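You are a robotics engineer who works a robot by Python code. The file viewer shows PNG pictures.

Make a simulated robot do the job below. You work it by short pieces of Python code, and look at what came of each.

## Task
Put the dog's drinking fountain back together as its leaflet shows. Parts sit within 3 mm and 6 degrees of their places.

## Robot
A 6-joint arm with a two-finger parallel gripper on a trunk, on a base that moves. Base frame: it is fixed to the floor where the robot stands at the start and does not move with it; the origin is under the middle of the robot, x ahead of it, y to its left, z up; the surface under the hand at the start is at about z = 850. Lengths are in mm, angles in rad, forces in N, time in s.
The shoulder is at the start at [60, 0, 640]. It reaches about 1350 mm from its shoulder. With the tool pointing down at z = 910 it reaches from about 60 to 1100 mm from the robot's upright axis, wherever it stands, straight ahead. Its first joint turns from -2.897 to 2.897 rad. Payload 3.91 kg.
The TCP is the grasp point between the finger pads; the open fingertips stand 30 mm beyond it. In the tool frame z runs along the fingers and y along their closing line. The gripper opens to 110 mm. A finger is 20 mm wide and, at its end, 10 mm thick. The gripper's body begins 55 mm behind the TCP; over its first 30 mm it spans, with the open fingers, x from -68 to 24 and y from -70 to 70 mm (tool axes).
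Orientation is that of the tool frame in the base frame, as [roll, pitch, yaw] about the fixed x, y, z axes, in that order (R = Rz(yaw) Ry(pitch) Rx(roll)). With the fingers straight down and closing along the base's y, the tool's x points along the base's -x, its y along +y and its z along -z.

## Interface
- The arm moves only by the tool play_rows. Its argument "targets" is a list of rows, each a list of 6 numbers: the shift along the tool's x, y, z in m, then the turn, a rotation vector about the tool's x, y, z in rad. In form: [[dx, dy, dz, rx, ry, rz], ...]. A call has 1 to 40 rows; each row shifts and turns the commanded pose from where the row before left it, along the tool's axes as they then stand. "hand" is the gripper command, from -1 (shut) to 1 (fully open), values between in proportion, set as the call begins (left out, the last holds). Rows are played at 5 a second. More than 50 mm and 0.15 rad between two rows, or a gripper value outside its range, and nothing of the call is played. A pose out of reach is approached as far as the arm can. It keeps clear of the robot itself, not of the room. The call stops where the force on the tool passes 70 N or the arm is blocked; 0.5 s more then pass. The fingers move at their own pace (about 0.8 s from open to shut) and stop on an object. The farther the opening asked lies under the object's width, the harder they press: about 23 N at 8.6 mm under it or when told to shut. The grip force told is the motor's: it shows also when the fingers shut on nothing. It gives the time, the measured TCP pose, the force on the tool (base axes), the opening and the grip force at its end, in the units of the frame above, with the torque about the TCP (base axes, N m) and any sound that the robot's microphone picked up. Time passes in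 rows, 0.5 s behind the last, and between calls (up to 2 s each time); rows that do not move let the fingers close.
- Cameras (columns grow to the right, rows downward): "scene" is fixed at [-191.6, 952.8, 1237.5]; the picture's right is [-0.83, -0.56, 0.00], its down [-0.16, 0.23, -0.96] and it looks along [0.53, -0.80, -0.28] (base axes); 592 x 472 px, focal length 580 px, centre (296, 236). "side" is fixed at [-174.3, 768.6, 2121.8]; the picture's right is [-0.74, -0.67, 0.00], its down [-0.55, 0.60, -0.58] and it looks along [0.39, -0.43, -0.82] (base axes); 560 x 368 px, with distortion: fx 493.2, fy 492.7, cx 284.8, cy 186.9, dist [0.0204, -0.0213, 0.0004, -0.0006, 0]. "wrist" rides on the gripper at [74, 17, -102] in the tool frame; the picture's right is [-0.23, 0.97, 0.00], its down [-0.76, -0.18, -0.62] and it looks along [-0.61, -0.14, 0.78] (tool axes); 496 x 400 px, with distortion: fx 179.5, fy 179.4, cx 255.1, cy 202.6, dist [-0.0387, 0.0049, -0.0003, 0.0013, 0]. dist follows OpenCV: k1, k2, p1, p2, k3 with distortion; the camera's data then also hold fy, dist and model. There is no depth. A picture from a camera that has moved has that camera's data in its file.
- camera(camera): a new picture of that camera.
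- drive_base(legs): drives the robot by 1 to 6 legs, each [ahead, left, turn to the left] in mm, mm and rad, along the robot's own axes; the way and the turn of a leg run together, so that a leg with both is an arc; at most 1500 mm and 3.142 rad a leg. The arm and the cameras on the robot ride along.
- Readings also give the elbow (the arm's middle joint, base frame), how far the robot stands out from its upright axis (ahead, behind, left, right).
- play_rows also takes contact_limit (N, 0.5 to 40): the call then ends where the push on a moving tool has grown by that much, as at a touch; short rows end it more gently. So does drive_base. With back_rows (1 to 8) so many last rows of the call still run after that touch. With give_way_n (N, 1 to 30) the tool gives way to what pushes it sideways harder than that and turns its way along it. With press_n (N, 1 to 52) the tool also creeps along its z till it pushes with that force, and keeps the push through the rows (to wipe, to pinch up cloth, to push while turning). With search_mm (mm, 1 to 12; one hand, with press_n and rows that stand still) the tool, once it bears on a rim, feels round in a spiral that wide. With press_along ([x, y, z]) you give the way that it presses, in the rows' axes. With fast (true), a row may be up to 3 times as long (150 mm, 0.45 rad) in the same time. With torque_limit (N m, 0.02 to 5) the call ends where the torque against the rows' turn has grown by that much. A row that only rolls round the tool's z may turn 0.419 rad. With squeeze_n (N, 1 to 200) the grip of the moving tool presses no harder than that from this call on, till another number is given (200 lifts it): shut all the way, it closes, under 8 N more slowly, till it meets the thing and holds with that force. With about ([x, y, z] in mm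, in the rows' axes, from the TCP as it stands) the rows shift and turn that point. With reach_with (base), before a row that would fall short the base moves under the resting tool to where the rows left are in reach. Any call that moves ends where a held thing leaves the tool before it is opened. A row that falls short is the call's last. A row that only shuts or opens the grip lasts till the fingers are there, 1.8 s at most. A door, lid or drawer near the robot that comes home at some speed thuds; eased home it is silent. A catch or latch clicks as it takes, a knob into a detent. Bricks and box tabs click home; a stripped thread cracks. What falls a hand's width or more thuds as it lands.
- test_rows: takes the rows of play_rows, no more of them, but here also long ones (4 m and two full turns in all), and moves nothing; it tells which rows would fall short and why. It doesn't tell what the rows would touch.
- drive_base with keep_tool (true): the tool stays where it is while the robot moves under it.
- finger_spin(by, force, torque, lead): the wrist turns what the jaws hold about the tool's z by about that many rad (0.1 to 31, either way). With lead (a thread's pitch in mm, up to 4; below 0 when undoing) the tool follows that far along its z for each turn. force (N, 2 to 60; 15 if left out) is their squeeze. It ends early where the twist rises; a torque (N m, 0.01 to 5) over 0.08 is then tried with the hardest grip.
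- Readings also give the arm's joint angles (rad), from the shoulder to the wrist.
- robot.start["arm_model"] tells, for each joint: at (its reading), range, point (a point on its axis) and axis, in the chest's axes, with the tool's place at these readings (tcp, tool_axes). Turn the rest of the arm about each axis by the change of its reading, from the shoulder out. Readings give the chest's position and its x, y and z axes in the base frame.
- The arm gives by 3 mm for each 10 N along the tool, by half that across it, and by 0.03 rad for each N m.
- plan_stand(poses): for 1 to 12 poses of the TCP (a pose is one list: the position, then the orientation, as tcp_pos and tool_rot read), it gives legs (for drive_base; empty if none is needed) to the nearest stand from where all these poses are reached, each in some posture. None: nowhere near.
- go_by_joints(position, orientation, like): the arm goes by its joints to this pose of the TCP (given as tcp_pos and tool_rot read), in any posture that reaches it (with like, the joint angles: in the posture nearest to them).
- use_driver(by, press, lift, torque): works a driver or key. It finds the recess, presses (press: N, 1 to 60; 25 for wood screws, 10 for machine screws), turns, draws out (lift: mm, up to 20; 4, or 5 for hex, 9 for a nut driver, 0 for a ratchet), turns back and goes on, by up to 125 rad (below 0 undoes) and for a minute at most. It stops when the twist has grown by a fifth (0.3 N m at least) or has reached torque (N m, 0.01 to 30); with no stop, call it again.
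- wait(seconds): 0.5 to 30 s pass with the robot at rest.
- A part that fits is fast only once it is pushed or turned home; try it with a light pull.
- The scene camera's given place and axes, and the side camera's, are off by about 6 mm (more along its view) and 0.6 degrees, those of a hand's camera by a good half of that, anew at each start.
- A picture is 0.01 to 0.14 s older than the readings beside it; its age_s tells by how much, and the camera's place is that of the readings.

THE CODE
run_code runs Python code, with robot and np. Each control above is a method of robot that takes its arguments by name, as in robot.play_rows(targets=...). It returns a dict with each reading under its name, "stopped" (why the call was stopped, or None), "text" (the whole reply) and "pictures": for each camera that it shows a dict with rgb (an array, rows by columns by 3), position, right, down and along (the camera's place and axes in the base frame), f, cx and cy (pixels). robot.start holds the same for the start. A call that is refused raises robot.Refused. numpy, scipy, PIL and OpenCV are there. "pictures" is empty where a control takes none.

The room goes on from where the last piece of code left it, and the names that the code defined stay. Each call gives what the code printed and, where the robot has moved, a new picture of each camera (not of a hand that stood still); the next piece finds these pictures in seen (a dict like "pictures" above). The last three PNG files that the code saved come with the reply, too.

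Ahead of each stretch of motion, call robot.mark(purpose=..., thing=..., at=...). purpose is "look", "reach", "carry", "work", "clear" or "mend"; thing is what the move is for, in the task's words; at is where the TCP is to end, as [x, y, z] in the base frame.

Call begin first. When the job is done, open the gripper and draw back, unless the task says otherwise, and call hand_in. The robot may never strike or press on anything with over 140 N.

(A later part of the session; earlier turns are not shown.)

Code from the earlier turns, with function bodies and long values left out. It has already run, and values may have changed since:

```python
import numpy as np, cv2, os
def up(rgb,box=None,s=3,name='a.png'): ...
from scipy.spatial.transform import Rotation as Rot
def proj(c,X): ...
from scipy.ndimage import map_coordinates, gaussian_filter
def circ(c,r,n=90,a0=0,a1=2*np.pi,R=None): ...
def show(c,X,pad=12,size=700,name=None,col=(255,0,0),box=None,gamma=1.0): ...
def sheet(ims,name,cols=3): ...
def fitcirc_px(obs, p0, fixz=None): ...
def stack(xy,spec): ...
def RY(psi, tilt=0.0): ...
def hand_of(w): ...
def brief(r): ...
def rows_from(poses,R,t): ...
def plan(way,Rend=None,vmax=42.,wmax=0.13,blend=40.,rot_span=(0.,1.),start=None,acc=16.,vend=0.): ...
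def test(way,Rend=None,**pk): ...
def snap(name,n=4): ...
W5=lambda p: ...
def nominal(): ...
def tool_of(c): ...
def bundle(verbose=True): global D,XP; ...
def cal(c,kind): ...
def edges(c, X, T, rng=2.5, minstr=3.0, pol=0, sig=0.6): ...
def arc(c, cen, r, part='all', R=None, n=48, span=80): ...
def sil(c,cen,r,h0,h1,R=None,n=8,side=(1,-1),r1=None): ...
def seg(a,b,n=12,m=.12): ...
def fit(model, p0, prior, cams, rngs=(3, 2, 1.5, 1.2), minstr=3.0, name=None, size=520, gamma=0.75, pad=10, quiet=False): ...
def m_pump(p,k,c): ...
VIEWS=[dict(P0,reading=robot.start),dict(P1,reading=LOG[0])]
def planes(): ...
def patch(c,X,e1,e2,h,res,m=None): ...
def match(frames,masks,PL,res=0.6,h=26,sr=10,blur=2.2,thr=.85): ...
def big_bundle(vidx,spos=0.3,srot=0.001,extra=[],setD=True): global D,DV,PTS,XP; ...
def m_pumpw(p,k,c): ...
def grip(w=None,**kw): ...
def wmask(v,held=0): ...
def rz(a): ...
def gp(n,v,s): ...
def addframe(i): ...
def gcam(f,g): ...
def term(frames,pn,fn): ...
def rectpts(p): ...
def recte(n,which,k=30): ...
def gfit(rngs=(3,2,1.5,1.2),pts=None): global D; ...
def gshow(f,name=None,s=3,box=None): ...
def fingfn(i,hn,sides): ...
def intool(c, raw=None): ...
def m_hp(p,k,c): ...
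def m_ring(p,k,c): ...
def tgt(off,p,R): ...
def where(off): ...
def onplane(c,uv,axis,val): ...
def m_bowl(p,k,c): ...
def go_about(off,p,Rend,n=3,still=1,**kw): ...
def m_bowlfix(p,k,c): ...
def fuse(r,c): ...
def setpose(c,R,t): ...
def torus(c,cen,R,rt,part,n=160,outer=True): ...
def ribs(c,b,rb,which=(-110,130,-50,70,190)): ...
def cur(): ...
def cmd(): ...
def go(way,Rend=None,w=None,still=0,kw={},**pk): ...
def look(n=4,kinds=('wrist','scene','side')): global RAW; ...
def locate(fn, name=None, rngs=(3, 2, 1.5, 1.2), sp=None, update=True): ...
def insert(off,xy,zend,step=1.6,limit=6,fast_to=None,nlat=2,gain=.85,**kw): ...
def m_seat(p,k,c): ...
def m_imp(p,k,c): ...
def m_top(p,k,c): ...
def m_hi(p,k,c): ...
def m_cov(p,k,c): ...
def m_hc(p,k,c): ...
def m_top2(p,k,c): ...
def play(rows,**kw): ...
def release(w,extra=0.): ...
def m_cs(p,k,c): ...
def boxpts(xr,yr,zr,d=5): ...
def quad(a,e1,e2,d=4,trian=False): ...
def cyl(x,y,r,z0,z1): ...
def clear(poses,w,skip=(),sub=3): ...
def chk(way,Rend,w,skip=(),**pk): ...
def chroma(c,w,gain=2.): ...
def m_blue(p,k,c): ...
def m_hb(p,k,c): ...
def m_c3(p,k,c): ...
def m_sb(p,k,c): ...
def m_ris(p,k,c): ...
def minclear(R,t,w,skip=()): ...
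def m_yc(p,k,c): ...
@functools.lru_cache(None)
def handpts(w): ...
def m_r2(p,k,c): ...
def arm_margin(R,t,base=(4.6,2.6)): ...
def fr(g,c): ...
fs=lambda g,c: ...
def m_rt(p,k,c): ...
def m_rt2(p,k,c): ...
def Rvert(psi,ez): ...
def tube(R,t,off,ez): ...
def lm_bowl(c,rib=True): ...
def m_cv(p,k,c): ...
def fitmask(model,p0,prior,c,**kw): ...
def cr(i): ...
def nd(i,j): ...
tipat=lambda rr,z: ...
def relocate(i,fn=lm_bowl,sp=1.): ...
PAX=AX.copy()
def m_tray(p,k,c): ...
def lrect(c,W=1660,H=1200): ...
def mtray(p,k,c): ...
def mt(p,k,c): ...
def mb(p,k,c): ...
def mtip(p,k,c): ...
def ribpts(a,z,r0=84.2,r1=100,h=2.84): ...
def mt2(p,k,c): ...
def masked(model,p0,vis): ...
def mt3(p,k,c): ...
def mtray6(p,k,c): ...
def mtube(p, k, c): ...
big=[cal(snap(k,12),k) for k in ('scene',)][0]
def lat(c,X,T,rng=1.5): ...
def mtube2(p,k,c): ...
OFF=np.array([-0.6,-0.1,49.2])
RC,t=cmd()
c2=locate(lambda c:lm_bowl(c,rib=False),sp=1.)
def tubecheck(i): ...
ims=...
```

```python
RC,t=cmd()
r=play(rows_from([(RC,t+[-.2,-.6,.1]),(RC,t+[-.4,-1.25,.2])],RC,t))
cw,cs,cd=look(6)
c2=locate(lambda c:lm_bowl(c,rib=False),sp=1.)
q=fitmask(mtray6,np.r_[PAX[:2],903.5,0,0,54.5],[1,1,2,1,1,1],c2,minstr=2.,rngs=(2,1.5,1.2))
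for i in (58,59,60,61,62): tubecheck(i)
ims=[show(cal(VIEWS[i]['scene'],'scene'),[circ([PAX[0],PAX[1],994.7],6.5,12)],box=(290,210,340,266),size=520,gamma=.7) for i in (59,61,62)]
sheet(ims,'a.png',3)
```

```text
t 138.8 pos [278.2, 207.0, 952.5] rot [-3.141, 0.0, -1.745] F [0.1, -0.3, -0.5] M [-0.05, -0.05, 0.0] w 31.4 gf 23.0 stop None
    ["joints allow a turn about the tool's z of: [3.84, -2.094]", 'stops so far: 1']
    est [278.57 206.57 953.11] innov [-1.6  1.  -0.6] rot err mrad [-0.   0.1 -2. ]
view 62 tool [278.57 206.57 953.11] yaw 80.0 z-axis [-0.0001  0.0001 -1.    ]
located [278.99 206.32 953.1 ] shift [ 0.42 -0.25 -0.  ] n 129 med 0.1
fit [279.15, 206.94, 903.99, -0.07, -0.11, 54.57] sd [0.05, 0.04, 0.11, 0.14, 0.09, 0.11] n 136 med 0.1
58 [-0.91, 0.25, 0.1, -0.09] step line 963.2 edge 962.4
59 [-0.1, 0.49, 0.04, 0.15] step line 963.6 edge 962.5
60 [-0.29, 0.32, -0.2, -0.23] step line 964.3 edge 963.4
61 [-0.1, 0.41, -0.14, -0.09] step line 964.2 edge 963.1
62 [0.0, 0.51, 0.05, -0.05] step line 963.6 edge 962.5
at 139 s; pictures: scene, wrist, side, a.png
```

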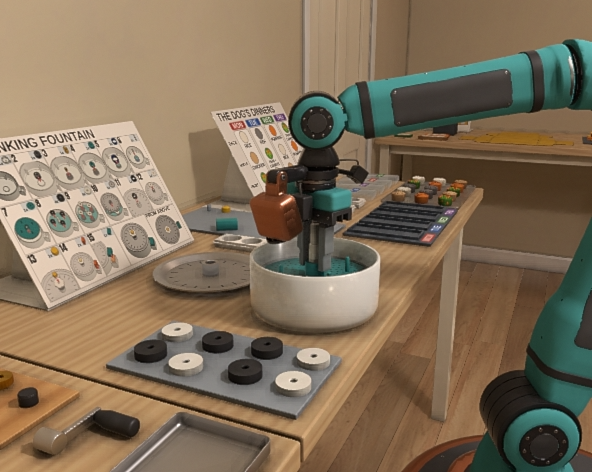

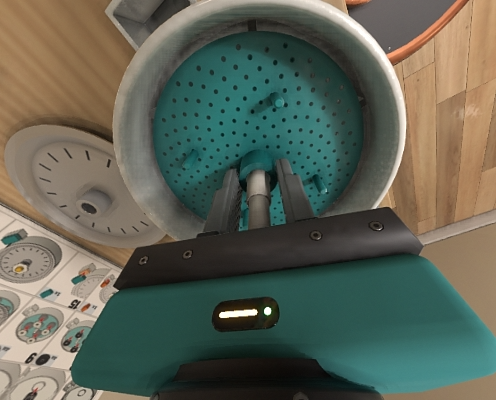

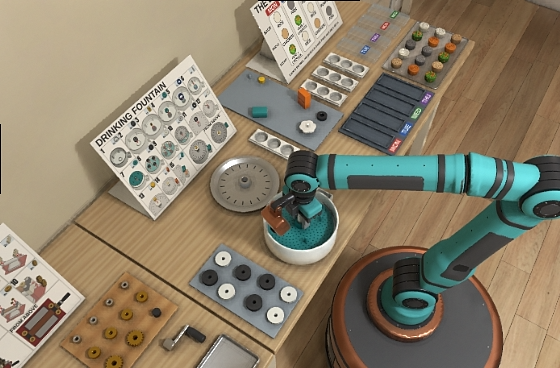

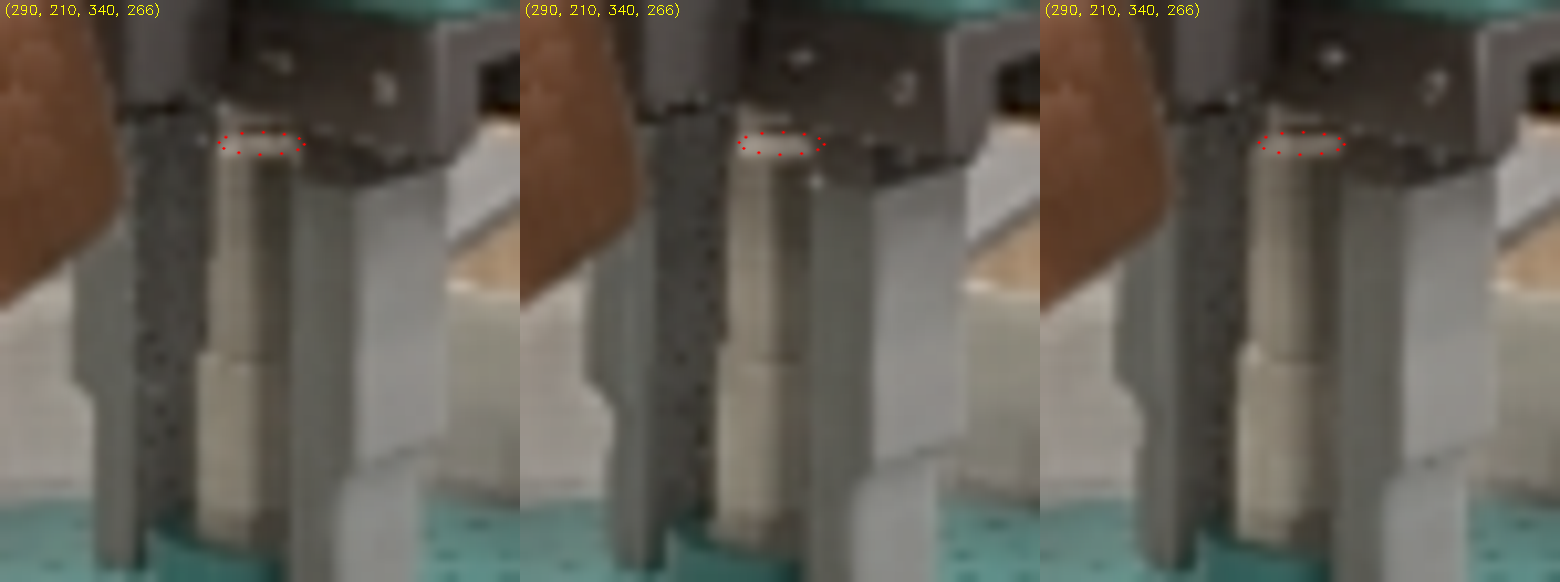

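```python
RC,t=cmd()
r=play(rows_from([(RC,t+[.3,.55,0])],RC,t))
r=grip(42)
robot.mark(purpose='mend',thing='riser tube',at=[279.5,207.5,1024.5])
RC,t=cmd()
r=go([[PAX[0],PAX[1],1032]],RC,vmax=25,acc=10)
r=grip()
cw,cs,cd=look(6)
c2=locate(lambda c:lm_bowl(c,rib=False),sp=1.)
q=fitmask(mtray6,np.r_[PAX[:2],903.5,0,0,54.5],[1,1,2,1,1,1],c2,minstr=2.,rngs=(2,1.5,1.2))
up(cw['rgb'],(130,20,390,240),5,'w.png')
show(cs,[circ([PAX[0],PAX[1],994.7],6.5,12)],box=(290,196,340,266),size=700,gamma=.7,name='s.png');
```

```text
t 139.1 pos [278.3, 206.7, 952.5] rot [-3.141, 0.0, -1.745] F [-0.1, -0.1, -0.4] M [0.0, -0.09, -0.01] w 31.3 gf 22.4 stop None
    ["joints allow a turn about the tool's z of: [3.665, -2.094]", 'stops so far: 1']
    est [278.71 206.88 952.97] innov [-1.7  0.  -0.4] rot err mrad [-0.1  0.3 -1.9]
t 139.7 pos [277.8, 206.9, 952.9] rot [3.141, 0.0, -1.745] F [-0.6, -0.6, 0.1] M [-0.01, -0.02, 0.0] w 42.2 gf 0.0 stop None
    ['mean force: [0.12, 0.47, -0.08]', "joints allow a turn about the tool's z of: [3.665, -2.094]", 'stops so far: 1']
    est [278.6  206.95 952.94] innov [-0.4  0.3 -0.1] rot err mrad [-1.1  0.1 -2. ]
t 141.4 pos [278.7, 207.3, 1030.9] rot [3.141, 0.0, -1.745] F [-0.2, 0.4, 0.3] M [0.0, 0.0, -0.02] w 42.2 gf 0.0 stop None
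    ["joints allow a turn about the tool's z of: [3.665, -2.094]", 'stops so far: 1']
    est [ 278.57  207.34 1031.58] innov [-1.4 -0.3 -0.7] rot err mrad [-1.3 -0.7 -1.7]
t 141.9 pos [279.1, 206.8, 1030.9] rot [3.139, 0.0, -1.745] F [0.3, 0.6, 0.0] M [0.03, -0.01, 0.01] w 0.0 gf 18.2 stop None
    ['mean force: [0.03, 0.31, -0.22]', "joints allow a turn about the tool's z of: [3.665, -2.094]", 'stops so far: 1']
    est [ 278.56  207.37 1031.43] innov [-0.   0.1 -0.4] rot err mrad [-3.1 -0.2 -1.3]
view 63 tool [ 278.56  207.37 1031.43] yaw 79.98 z-axis [-0.0022  0.001  -1.    ]
located [ 279.84  206.41 1032.09] shift [ 1.28 -0.95  0.66] n 220 med 0.09
fit [279.47, 206.55, 904.04, 0.28, -0.05, 54.74] sd [0.07, 0.06, 0.17, 0.15, 0.15, 0.24] n 156 med 0.12
at 142 s; pictures: scene, wrist, side, w.png, s.png
```

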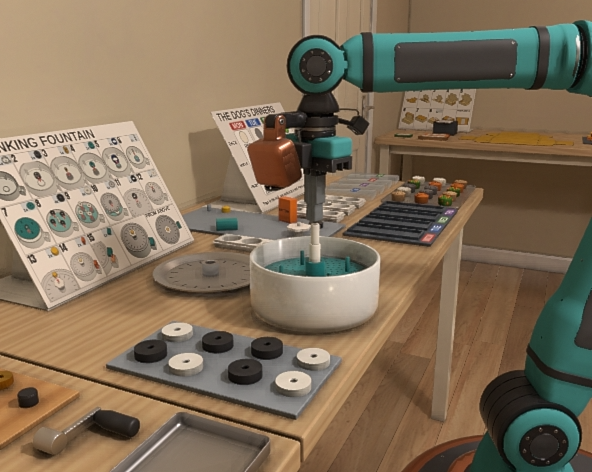

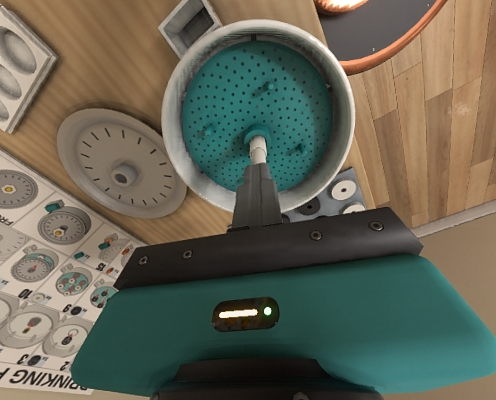

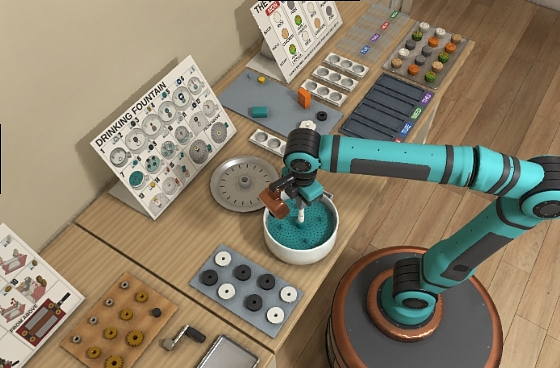

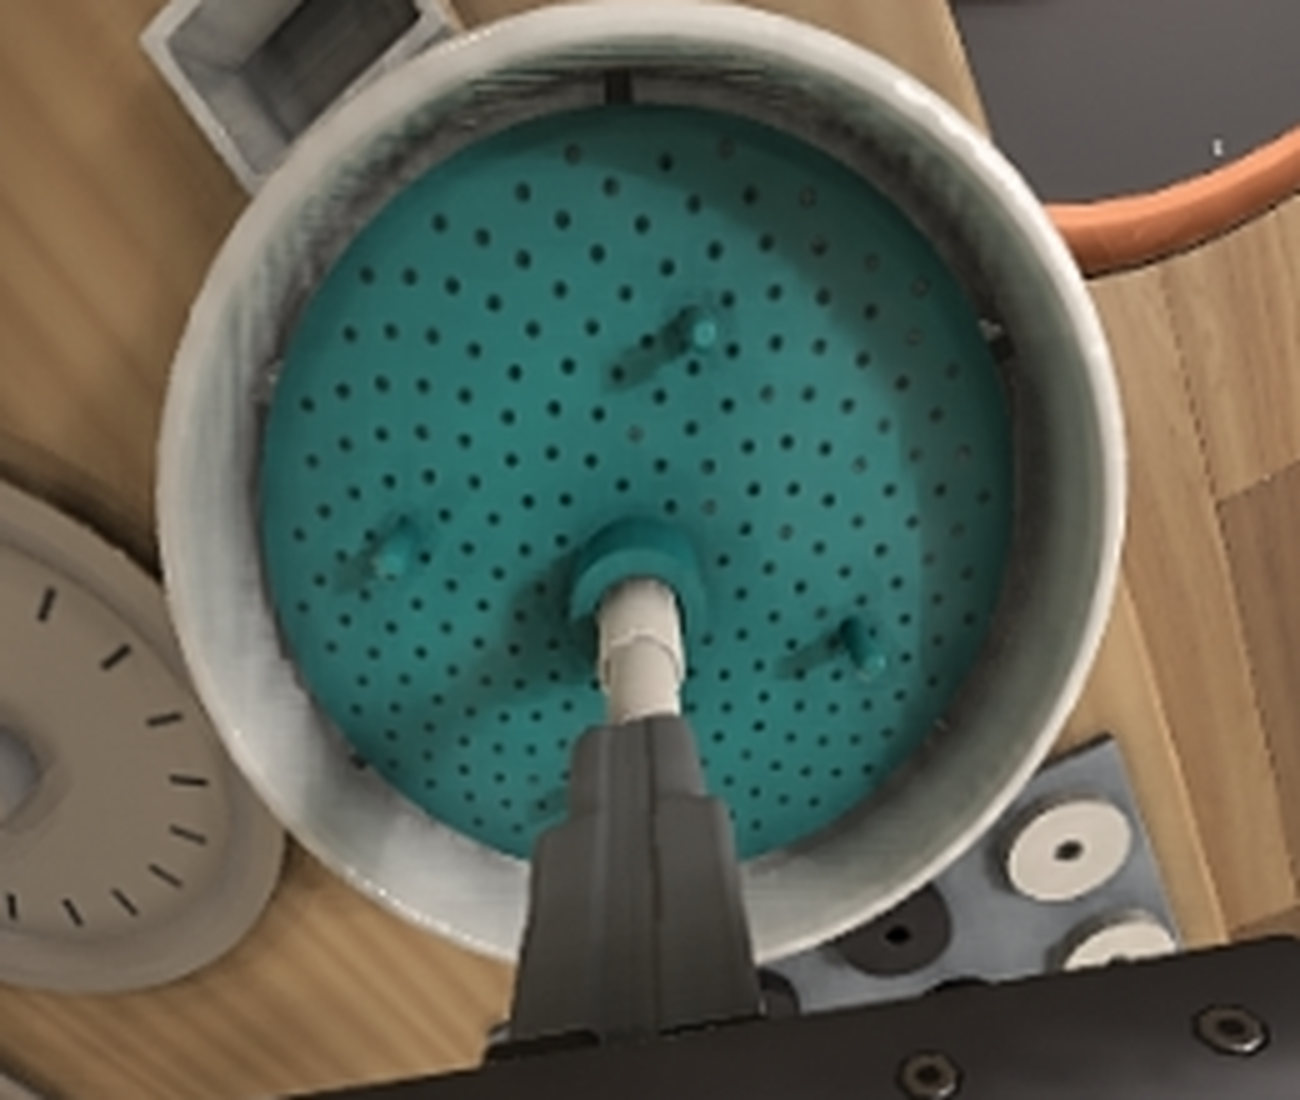

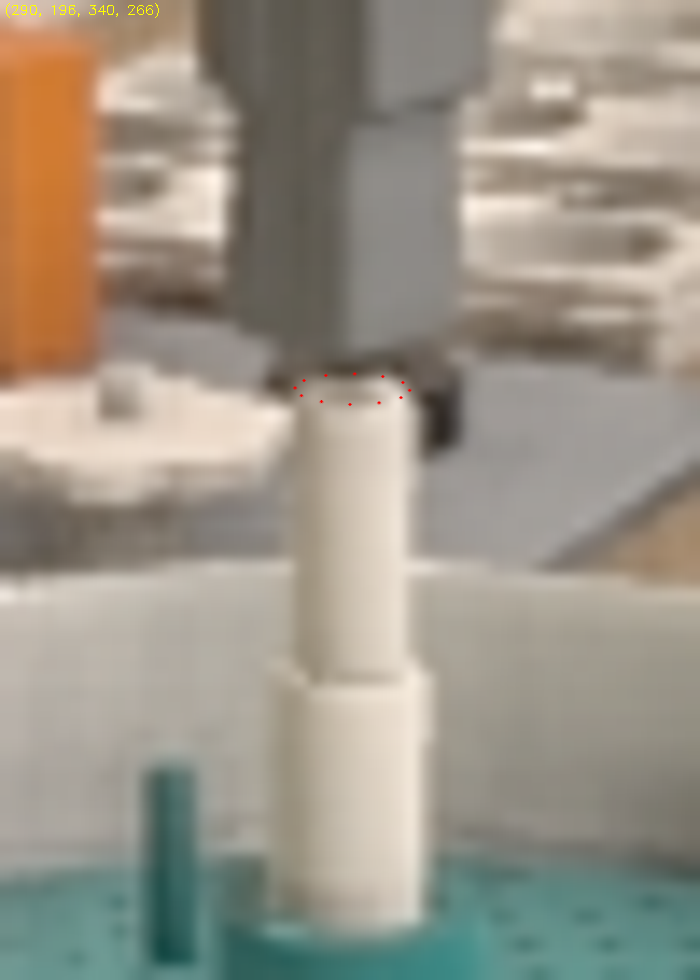

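```python
for i in (54,63):
    c=cal(VIEWS[i]['scene'],'scene'); o=np.r_[PAX[:2],0]; row=[]
    for (r_,a,b) in [(8.55,948,960),(6.5,967,978),(6.5,979,990)]:
        row.append([lat(c,*sil(c,o,r_,a,b,n=8,side=(s,))) for s in (1,-1)])
    print(i,[[None if v is None else float(v) for v in x] for x in row])
ims=[show(cal(VIEWS[i]['scene'],'scene'),[circ([PAX[0],PAX[1],994.7],6.5,12)],box=(298,216,332,266),size=500,gamma=1.5) for i in (54,63)]
ims.append(show(c2,[circ([PAX[0],PAX[1],963],8.5,24),circ([PAX[0],PAX[1],932.7],15.95,40),sil(c2,np.r_[PAX[:2],0],6.5,966,985)[0]],box=(240,118,278,174),size=500,gamma=1.))
sheet(ims,'a.png',3)
```

```text
54 [[0.98, -0.98], [0.3, -0.74], [0.84, -0.62]]
63 [[0.58, -0.75], [0.12, -0.03], [0.51, -1.31]]
at 142 s; pictures: a.png
```

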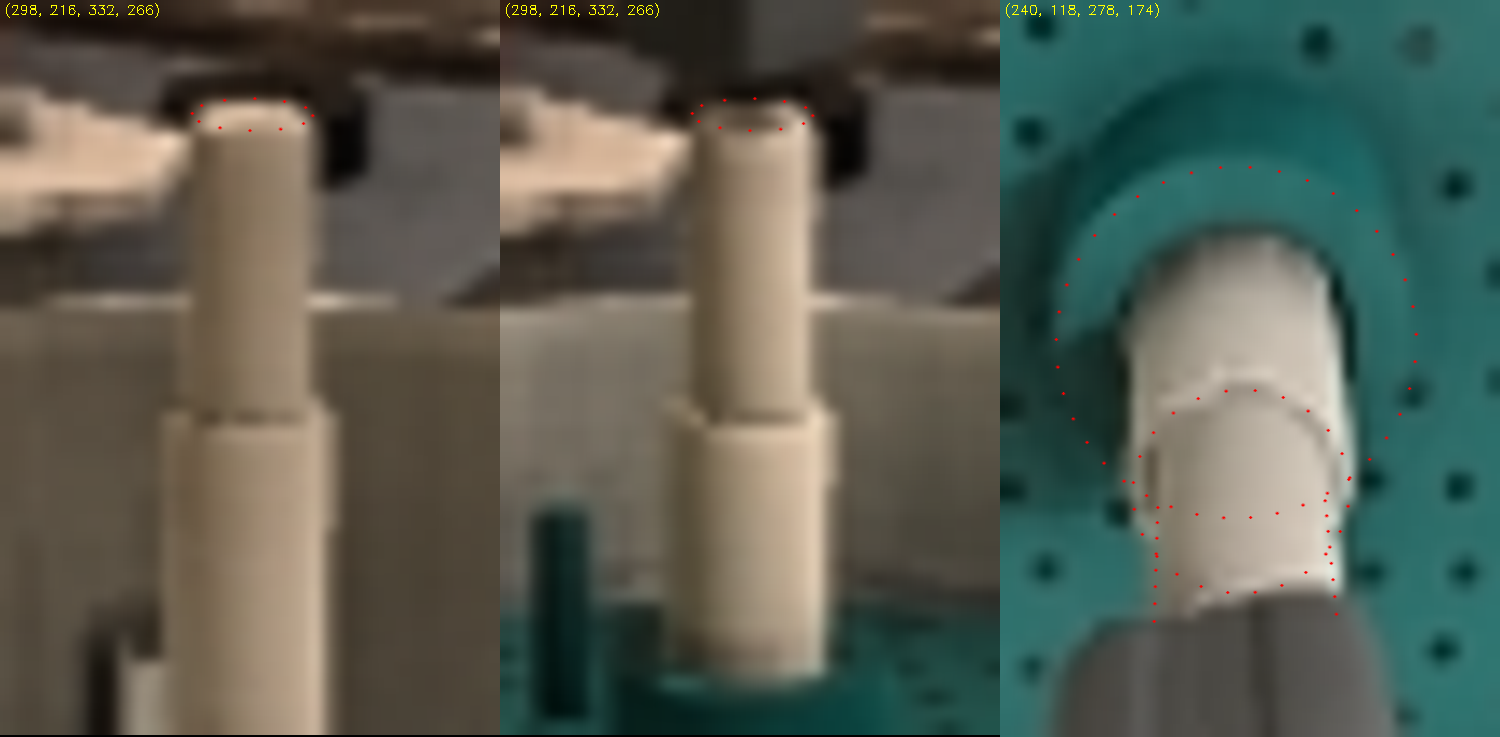

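```python
RC,t=cmd(); d=np.r_[np.array(PAX[:2])-t[:2],0]*.6
poses=[(RC,t+d+[0,0,-z]) for z in (2.5,5.0,6.5,7.3,8.1,8.9,9.6)]
r=play(rows_from(poses,RC,t)+[[0.]*6]*2); print([l for l in r['text'].split('\n') if 'heard' in l])
```

```text
t 143.8 pos [279.7, 208.4, 1025.3] rot [3.141, 0.0, -1.745] F [0.1, -0.1, 8.2] M [0.0, 0.03, 0.01] w 0.0 gf 17.7 stop None
    ['mean force: [0.74, 0.04, 7.29]', "joints allow a turn about the tool's z of: [3.665, -2.094]", 'stops so far: 1']
    est [ 279.23  207.5  1023.45] innov [-1.   1.1  2.5] rot err mrad [-2.3 -0.3 -2.2]
    loaded: z 1025.0
[]
at 144 s; pictures: scene, wrist, side
```

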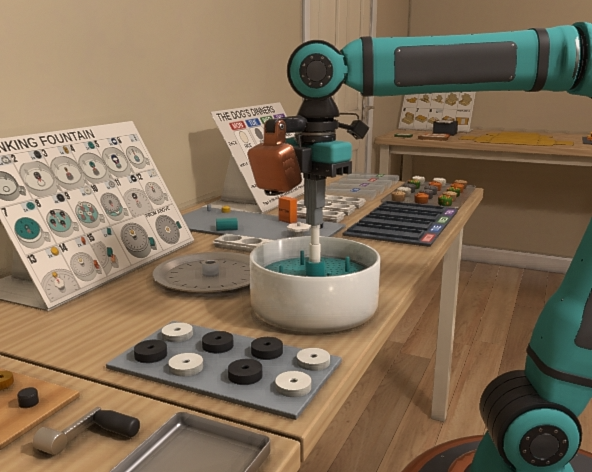

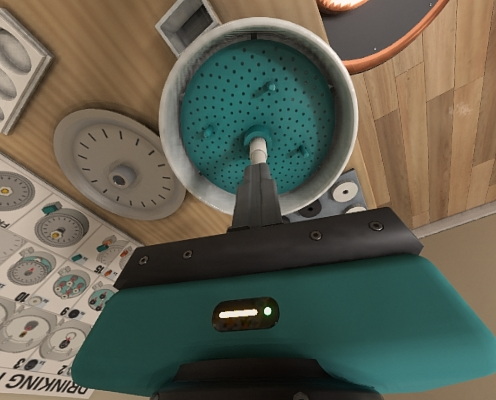

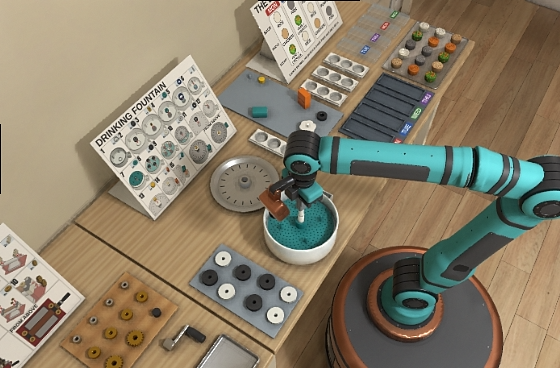

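```python
RC,t=cmd()
r=play(rows_from([(RC,t+[0,0,-z]) for z in (.7,1.4,2.1)],RC,t)+[[0.]*6]*2); print([l for l in r['text'].split('\n') if 'heard' in l])
```

```text
t 144.9 pos [279.4, 208.7, 1025.2] rot [-3.141, 0.0, -1.745] F [0.1, -0.6, 10.2] M [0.02, -0.04, 0.0] w 0.0 gf 18.0 stop None
    ['mean force: [0.36, -0.27, 10.2]', "joints allow a turn about the tool's z of: [3.665, -2.094]", 'stops so far: 1']
    est [ 278.56  208.22 1024.93] innov [-0.9  1.   2. ] rot err mrad [-1.1 -0.2 -2.1]
    loaded: z 1024.95
[]
at 145 s; pictures: scene, wrist, side
```

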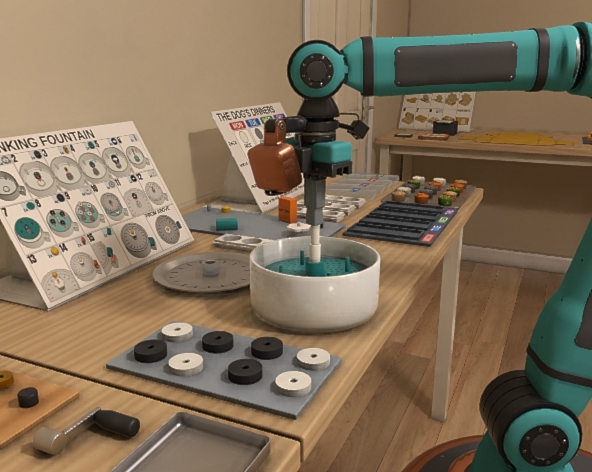

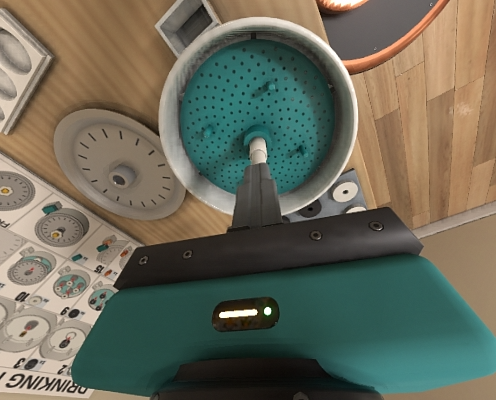

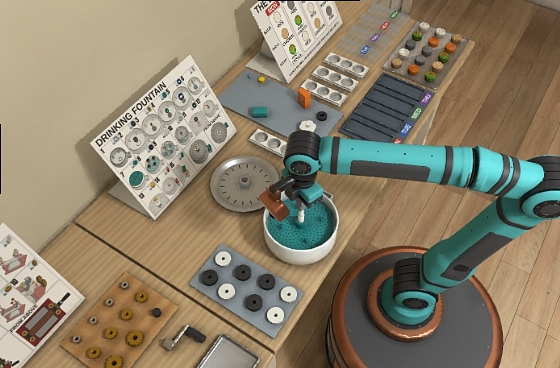

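```python
robot.mark(purpose='mend',thing='riser tube',at=[279.5,207.5,968])
RC,t=cmd()
r=play(rows_from([(RC,t+[0,0,z]) for z in (3.5,7.5)],RC,t))
r=grip(42)
RC,t=cmd()
r=go([[PAX[0]-.6,PAX[1]+.3,968]],RC,vmax=22,acc=10)
cw,cs,cd=look(6)
c2=locate(lambda c:lm_bowl(c,rib=False),sp=1.)
q=fitmask(mtray6,np.r_[PAX[:2],903.5,0,0,54.5],[1,1,2,1,1,1],c2,minstr=2.,rngs=(2,1.5,1.2))
tubecheck(len(VIEWS)-1)
```

```text
t 145.7 pos [279.0, 207.9, 1028.3] rot [3.141, 0.0, -1.745] F [0.3, -0.9, 0.9] M [0.02, 0.03, 0.0] w 0.0 gf 18.0 stop None
    ["joints allow a turn about the tool's z of: [3.665, -2.094]", 'stops so far: 1']
    est [ 278.41  208.09 1027.63] innov [-0.2 -0.2 -4.9] rot err mrad [-1.2 -0.4 -0.8]
t 146.6 pos [279.1, 207.5, 1028.3] rot [-3.138, 0.005, -1.745] F [0.2, 0.7, -1.0] M [0.01, 0.01, 0.01] w 41.6 gf 0.1 stop None
    ['mean force: [-0.16, 0.01, 0.12]', "joints allow a turn about the tool's z of: [3.665, -2.094]", 'stops so far: 1']
    est [ 278.81  208.05 1028.  ] innov [ 0.9 -0.1  0.7] rot err mrad [ 3.  -5.  -1.2]
t 148.3 pos [280.0, 208.4, 967.3] rot [-3.14, 0.004, -1.745] F [-1.1, 1.0, 0.1] M [0.02, -0.03, -0.03] w 41.6 gf 0.1 stop None
    ["joints allow a turn about the tool's z of: [3.665, -2.094]", 'stops so far: 1']
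    est [279.25 208.16 968.35] innov [0.6 0.6 0.6] rot err mrad [ 0.3 -3.4 -1.9]
view 64 tool [279.25 208.16 968.35] yaw 80.01 z-axis [ 0.0007  0.0036 -1.    ]
located [280.03 207.54 968.57] shift [ 0.78 -0.62  0.22] n 143 med 0.1
fit [279.32, 206.71, 904.1, -0.04, -0.04, 54.26] sd [0.05, 0.05, 0.12, 0.15, 0.1, 0.14] n 153 med 0.11
64 [-0.57, -0.64, -0.15, -0.06] step line 963.8 edge 962.2
at 148 s; pictures: scene, wrist, side
```

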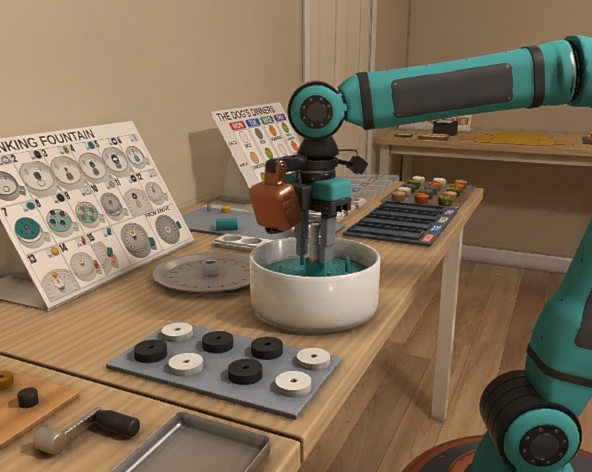

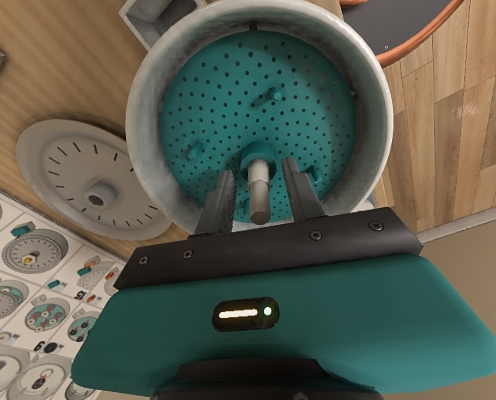

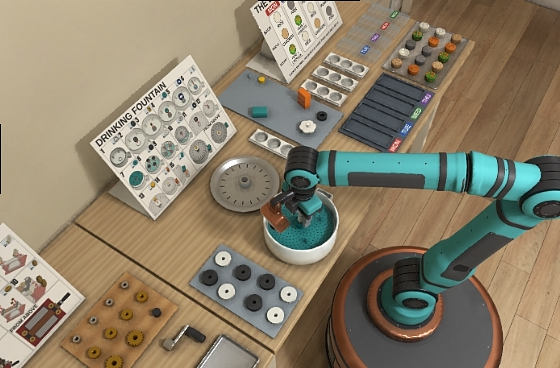

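```python
RC,t=cmd()
r=play(rows_from([(RC,t+[-.5,0,0])],RC,t),hand=hand_of(22))
r=grip(squeeze_n=10)
RC,t=cmd()
r=play(rows_from([(RC,t+[0,0,z]) for z in (1.4,2.8,4.2,5.6,7,8.4)],RC,t),contact_limit=4)
cw,cs,cd=look(6)
c2=locate(lambda c:lm_bowl(c,rib=False),sp=1.)
q=fitmask(mtray6,np.r_[PAX[:2],905,0,0,54.5],[1,1,4,2,2,1],c2,minstr=2.,rngs=(3,2,1.5,1.2),name='a.png',size=800)
ims=[show(cal(VIEWS[i]['scene'],'scene'),[circ([PAX[0],PAX[1],994.7],6.5,12)],box=(265,196,365,286),size=700,gamma=.7) for i in (64,65)]
sheet(ims,'s.png',2)
```

```text
t 148.8 pos [280.4, 208.0, 967.2] rot [3.139, 0.003, -1.747] F [0.7, 0.5, 0.5] M [0.02, -0.04, -0.02] w 21.8 gf 0.0 stop None
    ["joints allow a turn about the tool's z of: [3.665, -2.094]", 'stops so far: 1']
    est [279.63 207.71 968.54] innov [ 0.3  0.5 -0.1] rot err mrad [-2.4 -2.4 -0.8]
t 149.5 pos [280.2, 208.4, 967.2] rot [3.137, 0.001, -1.747] F [0.5, -0.6, 0.1] M [0.03, 0.01, 0.0] w 17.1 gf 8.5 stop None
    ['mean force: [-0.16, 0.4, 0.31]', "joints allow a turn about the tool's z of: [3.665, -2.094]", 'stops so far: 1']
    est [279.52 207.74 968.17] innov [-0.4  0.1 -1.4] rot err mrad [-3.6 -1.  -0.5]
t 151.2 pos [279.0, 208.5, 975.9] rot [3.137, 0.001, -1.747] F [-0.8, -0.2, -1.3] M [-0.02, 0.02, 0.02] w 17.0 gf 8.4 stop None
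    ["joints allow a turn about the tool's z of: [3.665, -2.094]", 'stops so far: 1']
    est [279.27 207.93 976.58] innov [-0.6  0.5  0. ] rot err mrad [-3.3 -1.4 -0.4]
view 65 tool [279.27 207.93 976.58] yaw 79.93 z-axis [-0.0031  0.0025 -1.    ]
located [279.57 207.29 976.41] shift [ 0.29 -0.65 -0.17] n 158 med 0.08
fit [279.54, 206.77, 908.07, -0.23, 0.29, 54.54] sd [0.05, 0.05, 0.11, 0.12, 0.1, 0.13] n 149 med 0.08
at 151 s; pictures: scene, wrist, side, a.png, s.png
```

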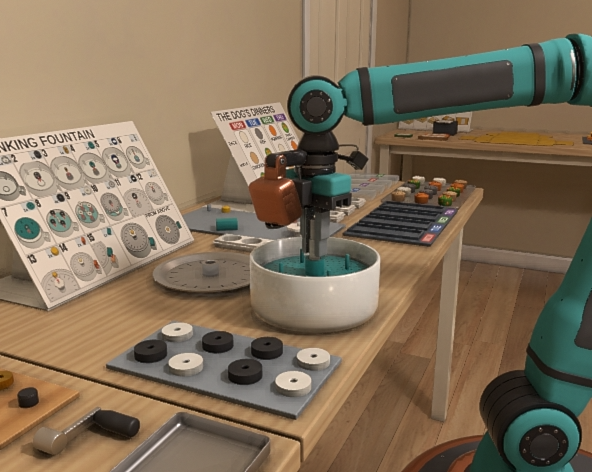

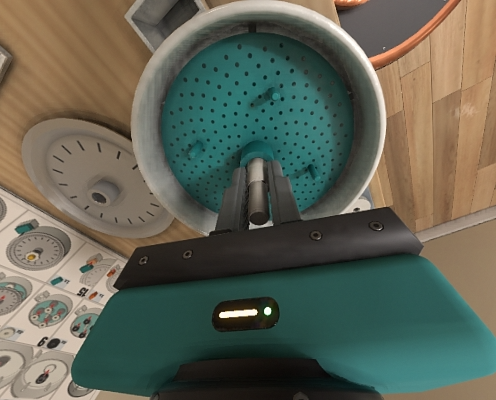

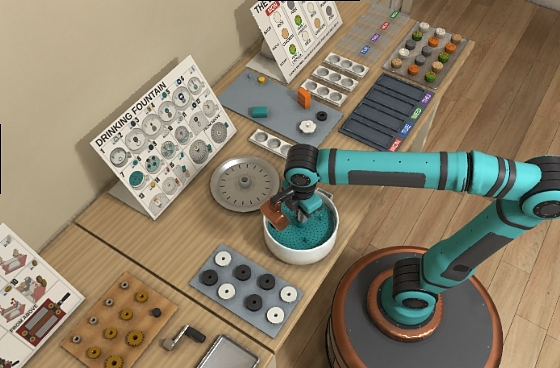

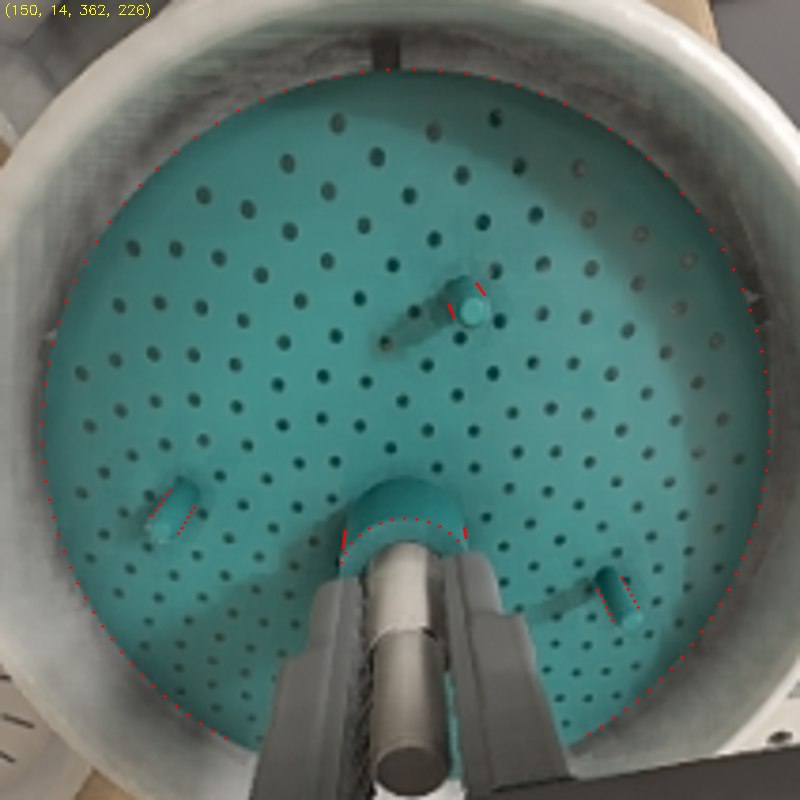

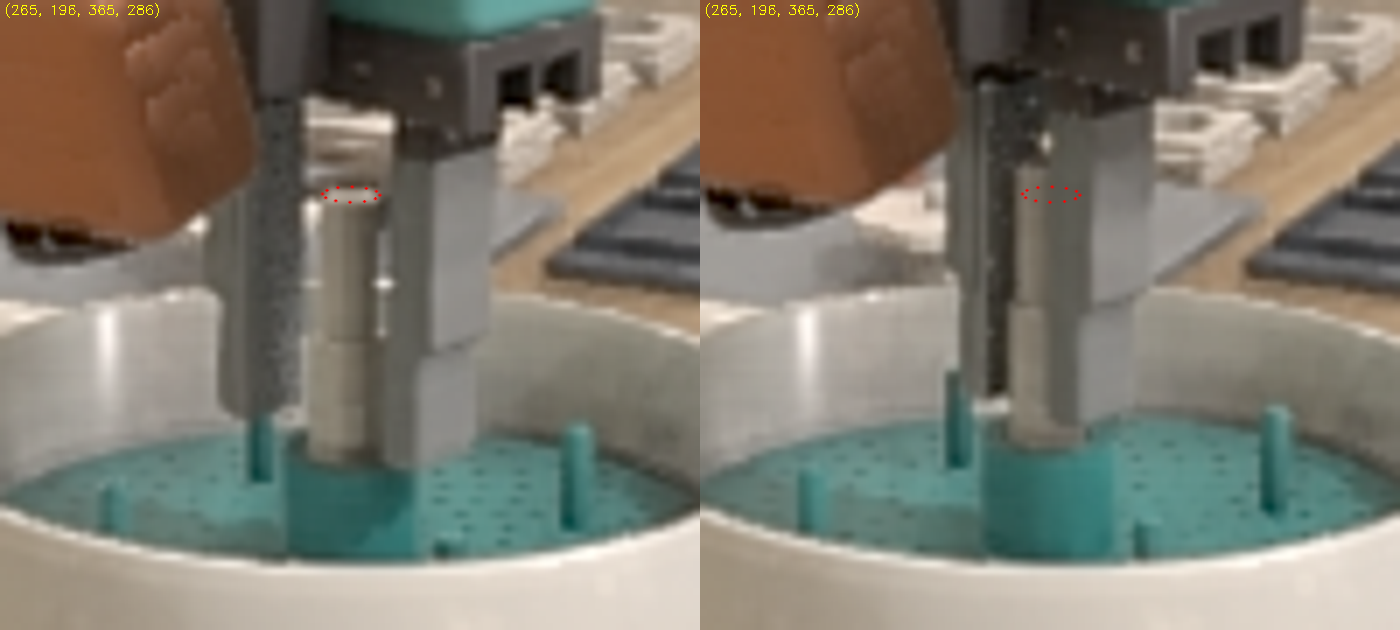

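```python
RC,t=cmd()
r=play(rows_from([(RC,t+[0,0,-z]) for z in (2,4,6,7.5,8.7,9.9,11.1)],RC,t)+[[0.]*6]*2,contact_limit=12,squeeze_n=200)
print([l for l in r['text'].split('\n') if 'heard' in l])
cw,cs,cd=look(6)
c2=locate(lambda c:lm_bowl(c,rib=False),sp=1.)
q=fitmask(mtray6,np.r_[PAX[:2],904,0,0,54.5],[1,1,4,2,2,1],c2,minstr=2.,rngs=(3,2,1.5,1.2))
```

```text
t 153.1 pos [277.7, 206.2, 968.9] rot [3.139, 0.005, -1.747] F [0.2, 0.3, 7.2] M [0.11, -0.05, 0.03] w 16.7 gf 22.7 stop None
    ['mean force: [-0.84, 1.37, 7.65]', "joints allow a turn about the tool's z of: [3.665, -2.094]", 'stops so far: 1']
    est [278.8  207.08 966.61] innov [-2.  -0.5  3.3] rot err mrad [-2.1 -4.9 -0.6]
    loaded: z 968.66
[]
view 66 tool [278.8  207.08 968.66] yaw 79.94 z-axis [-0.0013  0.0058 -1.    ]
located [279.37 206.85 968.45] shift [ 0.56 -0.23 -0.21] n 148 med 0.11
fit [279.57, 207.21, 904.04, -0.07, -0.01, 54.61] sd [0.05, 0.05, 0.11, 0.13, 0.1, 0.12] n 139 med 0.09
at 153 s; pictures: scene, wrist, side
```

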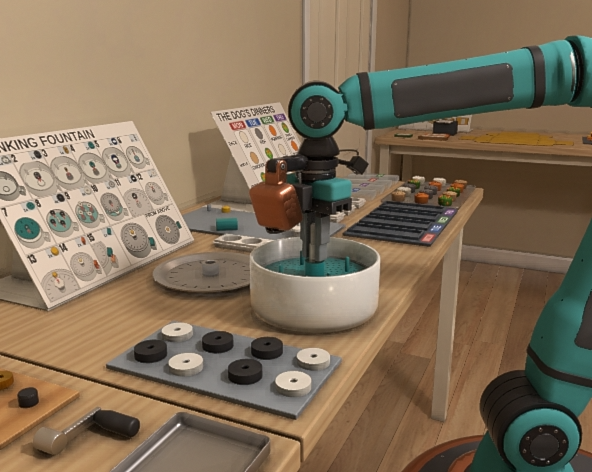

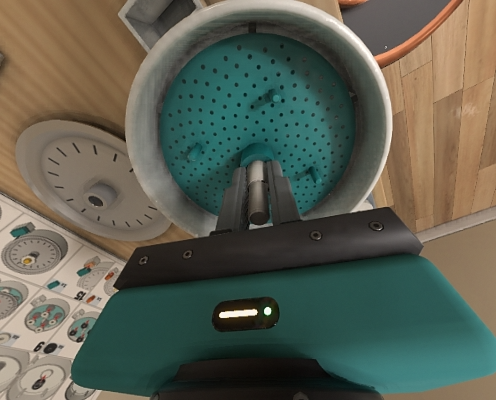

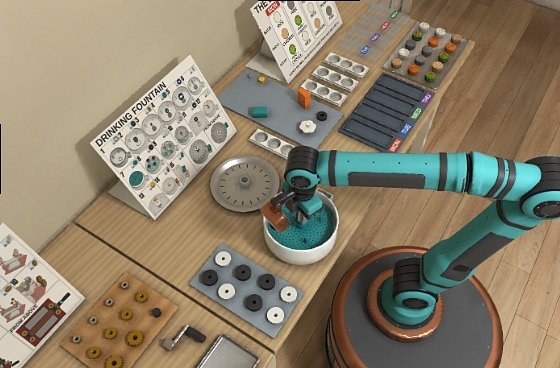

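```python
robot.mark(purpose='mend',thing='filter tray',at=[279.5,207.2,952])
r=grip(42)
RC,t=cmd()
r=go([[q[0],q[1],952.5]],RC,vmax=10,acc=8)
cw,cs,cd=look(6)
c2=locate(lambda c:lm_bowl(c,rib=False),sp=1.)
q=fitmask(mtray6,np.r_[PAX[:2],904,0,0,54.5],[1,1,4,2,2,1],c2,minstr=2.,rngs=(3,2,1.5,1.2))
R,t=cur(); print(R.T@(q[:3]+[0,0,24]-t))
```

```text
t 154.2 pos [278.0, 206.0, 968.9] rot [3.136, 0.008, -1.745] F [0.0, -0.6, 0.6] M [0.0, -0.02, 0.01] w 41.8 gf 0.0 stop None
    ['mean force: [-0.37, -0.37, -0.07]', "joints allow a turn about the tool's z of: [3.665, -2.094]", 'stops so far: 1']
    est [278.76 206.61 968.33] innov [-0.9 -0.4 -0.1] rot err mrad [-6.7 -7.4 -0.6]
t 155.4 pos [279.0, 208.5, 949.1] rot [-3.141, -0.001, -1.744] F [0.3, -0.6, 0.4] M [-0.01, 0.02, 0.02] w 41.8 gf 0.1 stop None
    ["joints allow a turn about the tool's z of: [3.665, -2.094]", 'stops so far: 1']
    est [278.99 207.74 950.69] innov [-1.1  1.  -3. ] rot err mrad [ 0.1  1.1 -1.4]
view 67 tool [278.99 207.74 950.69] yaw 79.99 z-axis [-0.0002 -0.0005 -1.    ]
located [279.75 207.88 949.76] shift [ 0.76  0.14 -0.92] n 123 med 0.09
fit [279.52, 207.25, 904.03, 0.03, -0.07, 54.74] sd [0.04, 0.04, 0.1, 0.12, 0.08, 0.11] n 145 med 0.09
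[ 0.65443179  0.10531139 21.73945366]
at 155 s; pictures: scene, wrist, side
```

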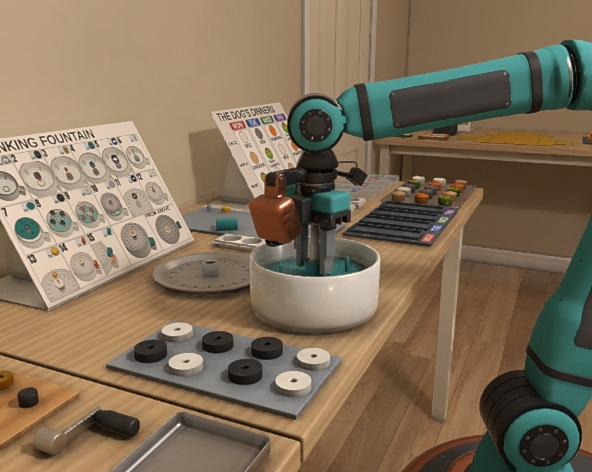

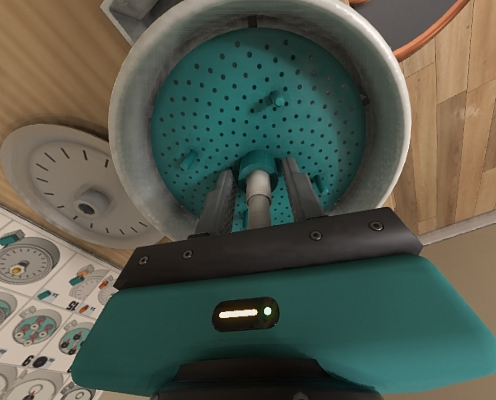

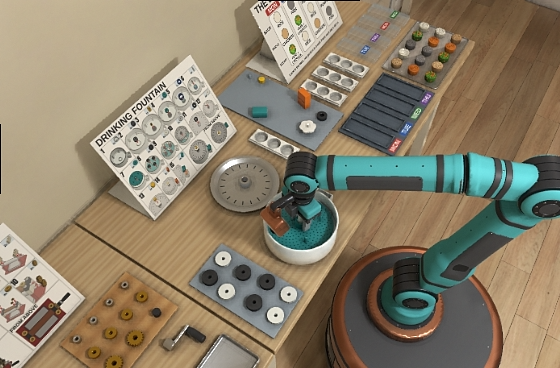

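```python
r=grip()
R,t=cur(); OFF=np.array([0.6,0.0,45.75])
RC,t=cmd()
top=tgt(OFF,[PAX[0],PAX[1],1004],RC)
r=go([top],RC,vmax=14,acc=6,vend=6)
cw,cs,cd=look(4)
ims=[show(cal(VIEWS[i]['scene'],'scene'),[circ([PAX[0],PAX[1],963],8.5,12)],box=(265,196,365,286),size=700,gamma=.7) for i in (54,len(VIEWS)-1)]
sheet(ims,'s.png',2)
q=fitmask(mtray6,np.r_[where(OFF),0,0,54.5],[1,1,1,2,2,1],cw,minstr=2.,rngs=(3,2,1.5,1.2)); R,t=cur(); print(R.T@(q[:3]-t))
```

```text
t 155.9 pos [279.4, 208.0, 949.0] rot [3.14, -0.001, -1.744] F [-1.0, 0.1, -0.2] M [-0.02, -0.03, 0.0] w 31.3 gf 23.3 stop None
    ['mean force: [0.3, 0.07, 0.49]', "joints allow a turn about the tool's z of: [3.665, -2.094]", 'stops so far: 1']
    est [279.63 207.86 949.71] innov [-0.8 -0.2 -0.4] rot err mrad [-1.3  1.2 -1.7]
t 158.1 pos [279.3, 208.0, 1049.4] rot [3.14, -0.001, -1.744] F [-0.5, 0.0, -0.8] M [0.01, -0.04, 0.01] w 31.2 gf 22.7 stop None
    ["joints allow a turn about the tool's z of: [3.665, -2.094]", 'stops so far: 1']
    est [ 279.34  208.18 1049.5 ] innov [-0.4  0.2 -0.4] rot err mrad [-2.   0.3 -1.3]
view 68 tool [ 279.34  208.18 1049.5 ] yaw 79.98 z-axis [-0.0021  0.0007 -1.    ]
fit [279.21, 207.63, 1003.76, -0.03, 0.03, 54.65] sd [0.04, 0.04, 0.08, 0.11, 0.07, 0.1] n 136 med 0.1
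[ 0.57470226 -0.07162559 45.74524439]
at 158 s; pictures: scene, wrist, side, s.png
```

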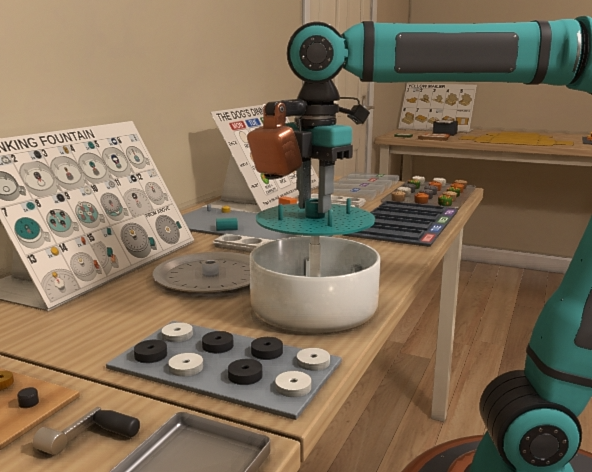

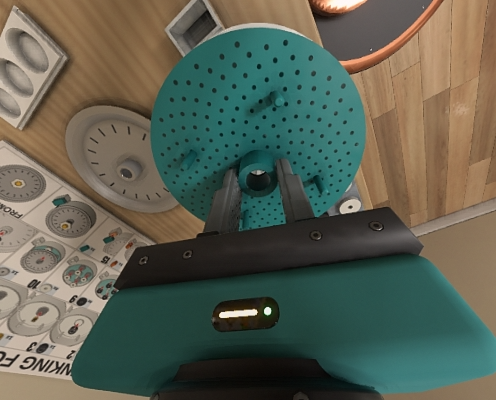

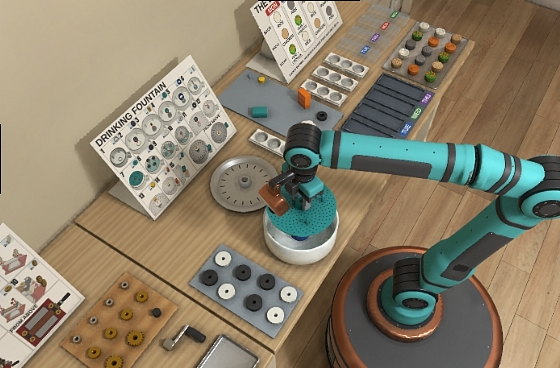

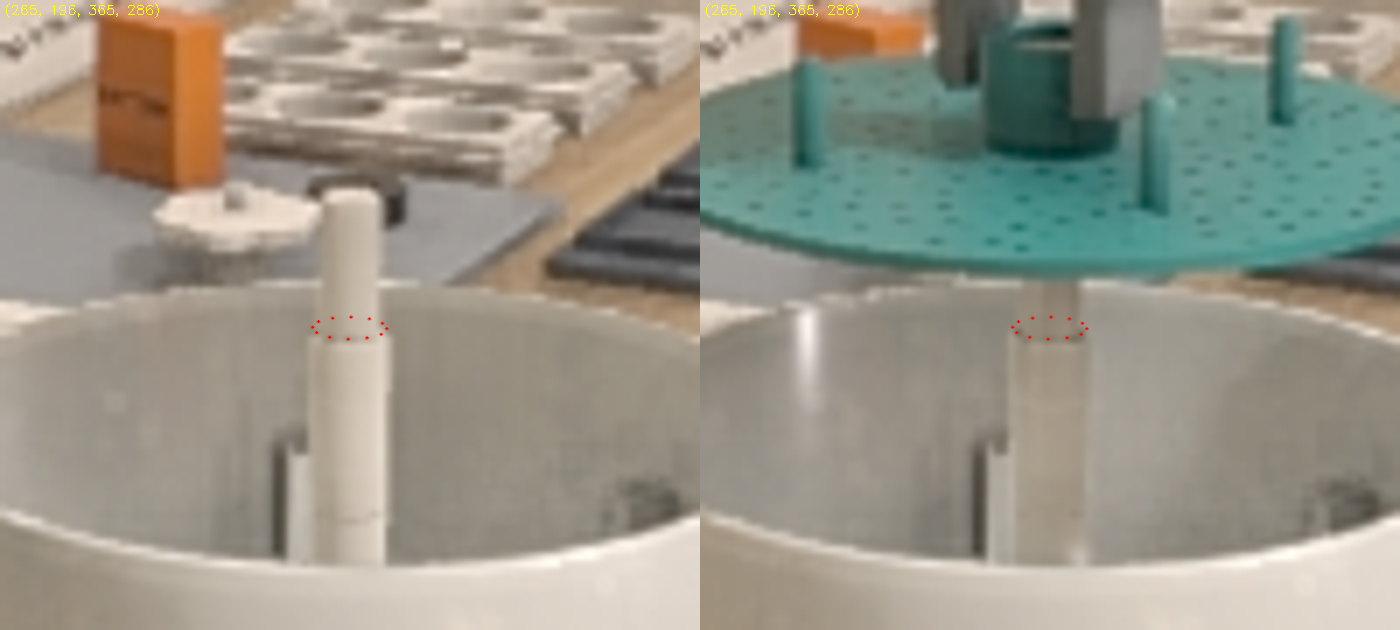

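```python
robot.mark(purpose='mend',thing='filter tray',at=[520,465,896.5])
RC,t=cmd()
way=[t+[0,0,10],[330,262,1070],[450,390,1035],[520,465,950],[520,465,897.3]]
r=go(way,RY(80,0),acc=12)
print(r['ft_force'])
cw,cs,cd=look(4)
up(cs['rgb'],(10,220,190,370),6,'s.png')
```

```text
t 161.3 pos [519.7, 465.9, 897.2] rot [3.14, -0.002, -1.744] F [-0.1, -1.0, -0.5] M [-0.01, -0.03, 0.02] w 31.2 gf 22.9 stop None
    ["joints allow a turn about the tool's z of: [3.665, -2.269]", 'stops so far: 1']
    est [519.35 465.82 897.02] innov [-0.7  0.9 -0.3] rot err mrad [-1.4  1.4 -0.7]
[-0.1, -1.0, -0.5]
view 69 tool [519.35 465.82 897.02] yaw 80.04 z-axis [-0.0017 -0.0012 -1.    ]
at 161 s; pictures: scene, wrist, side, s.png
```

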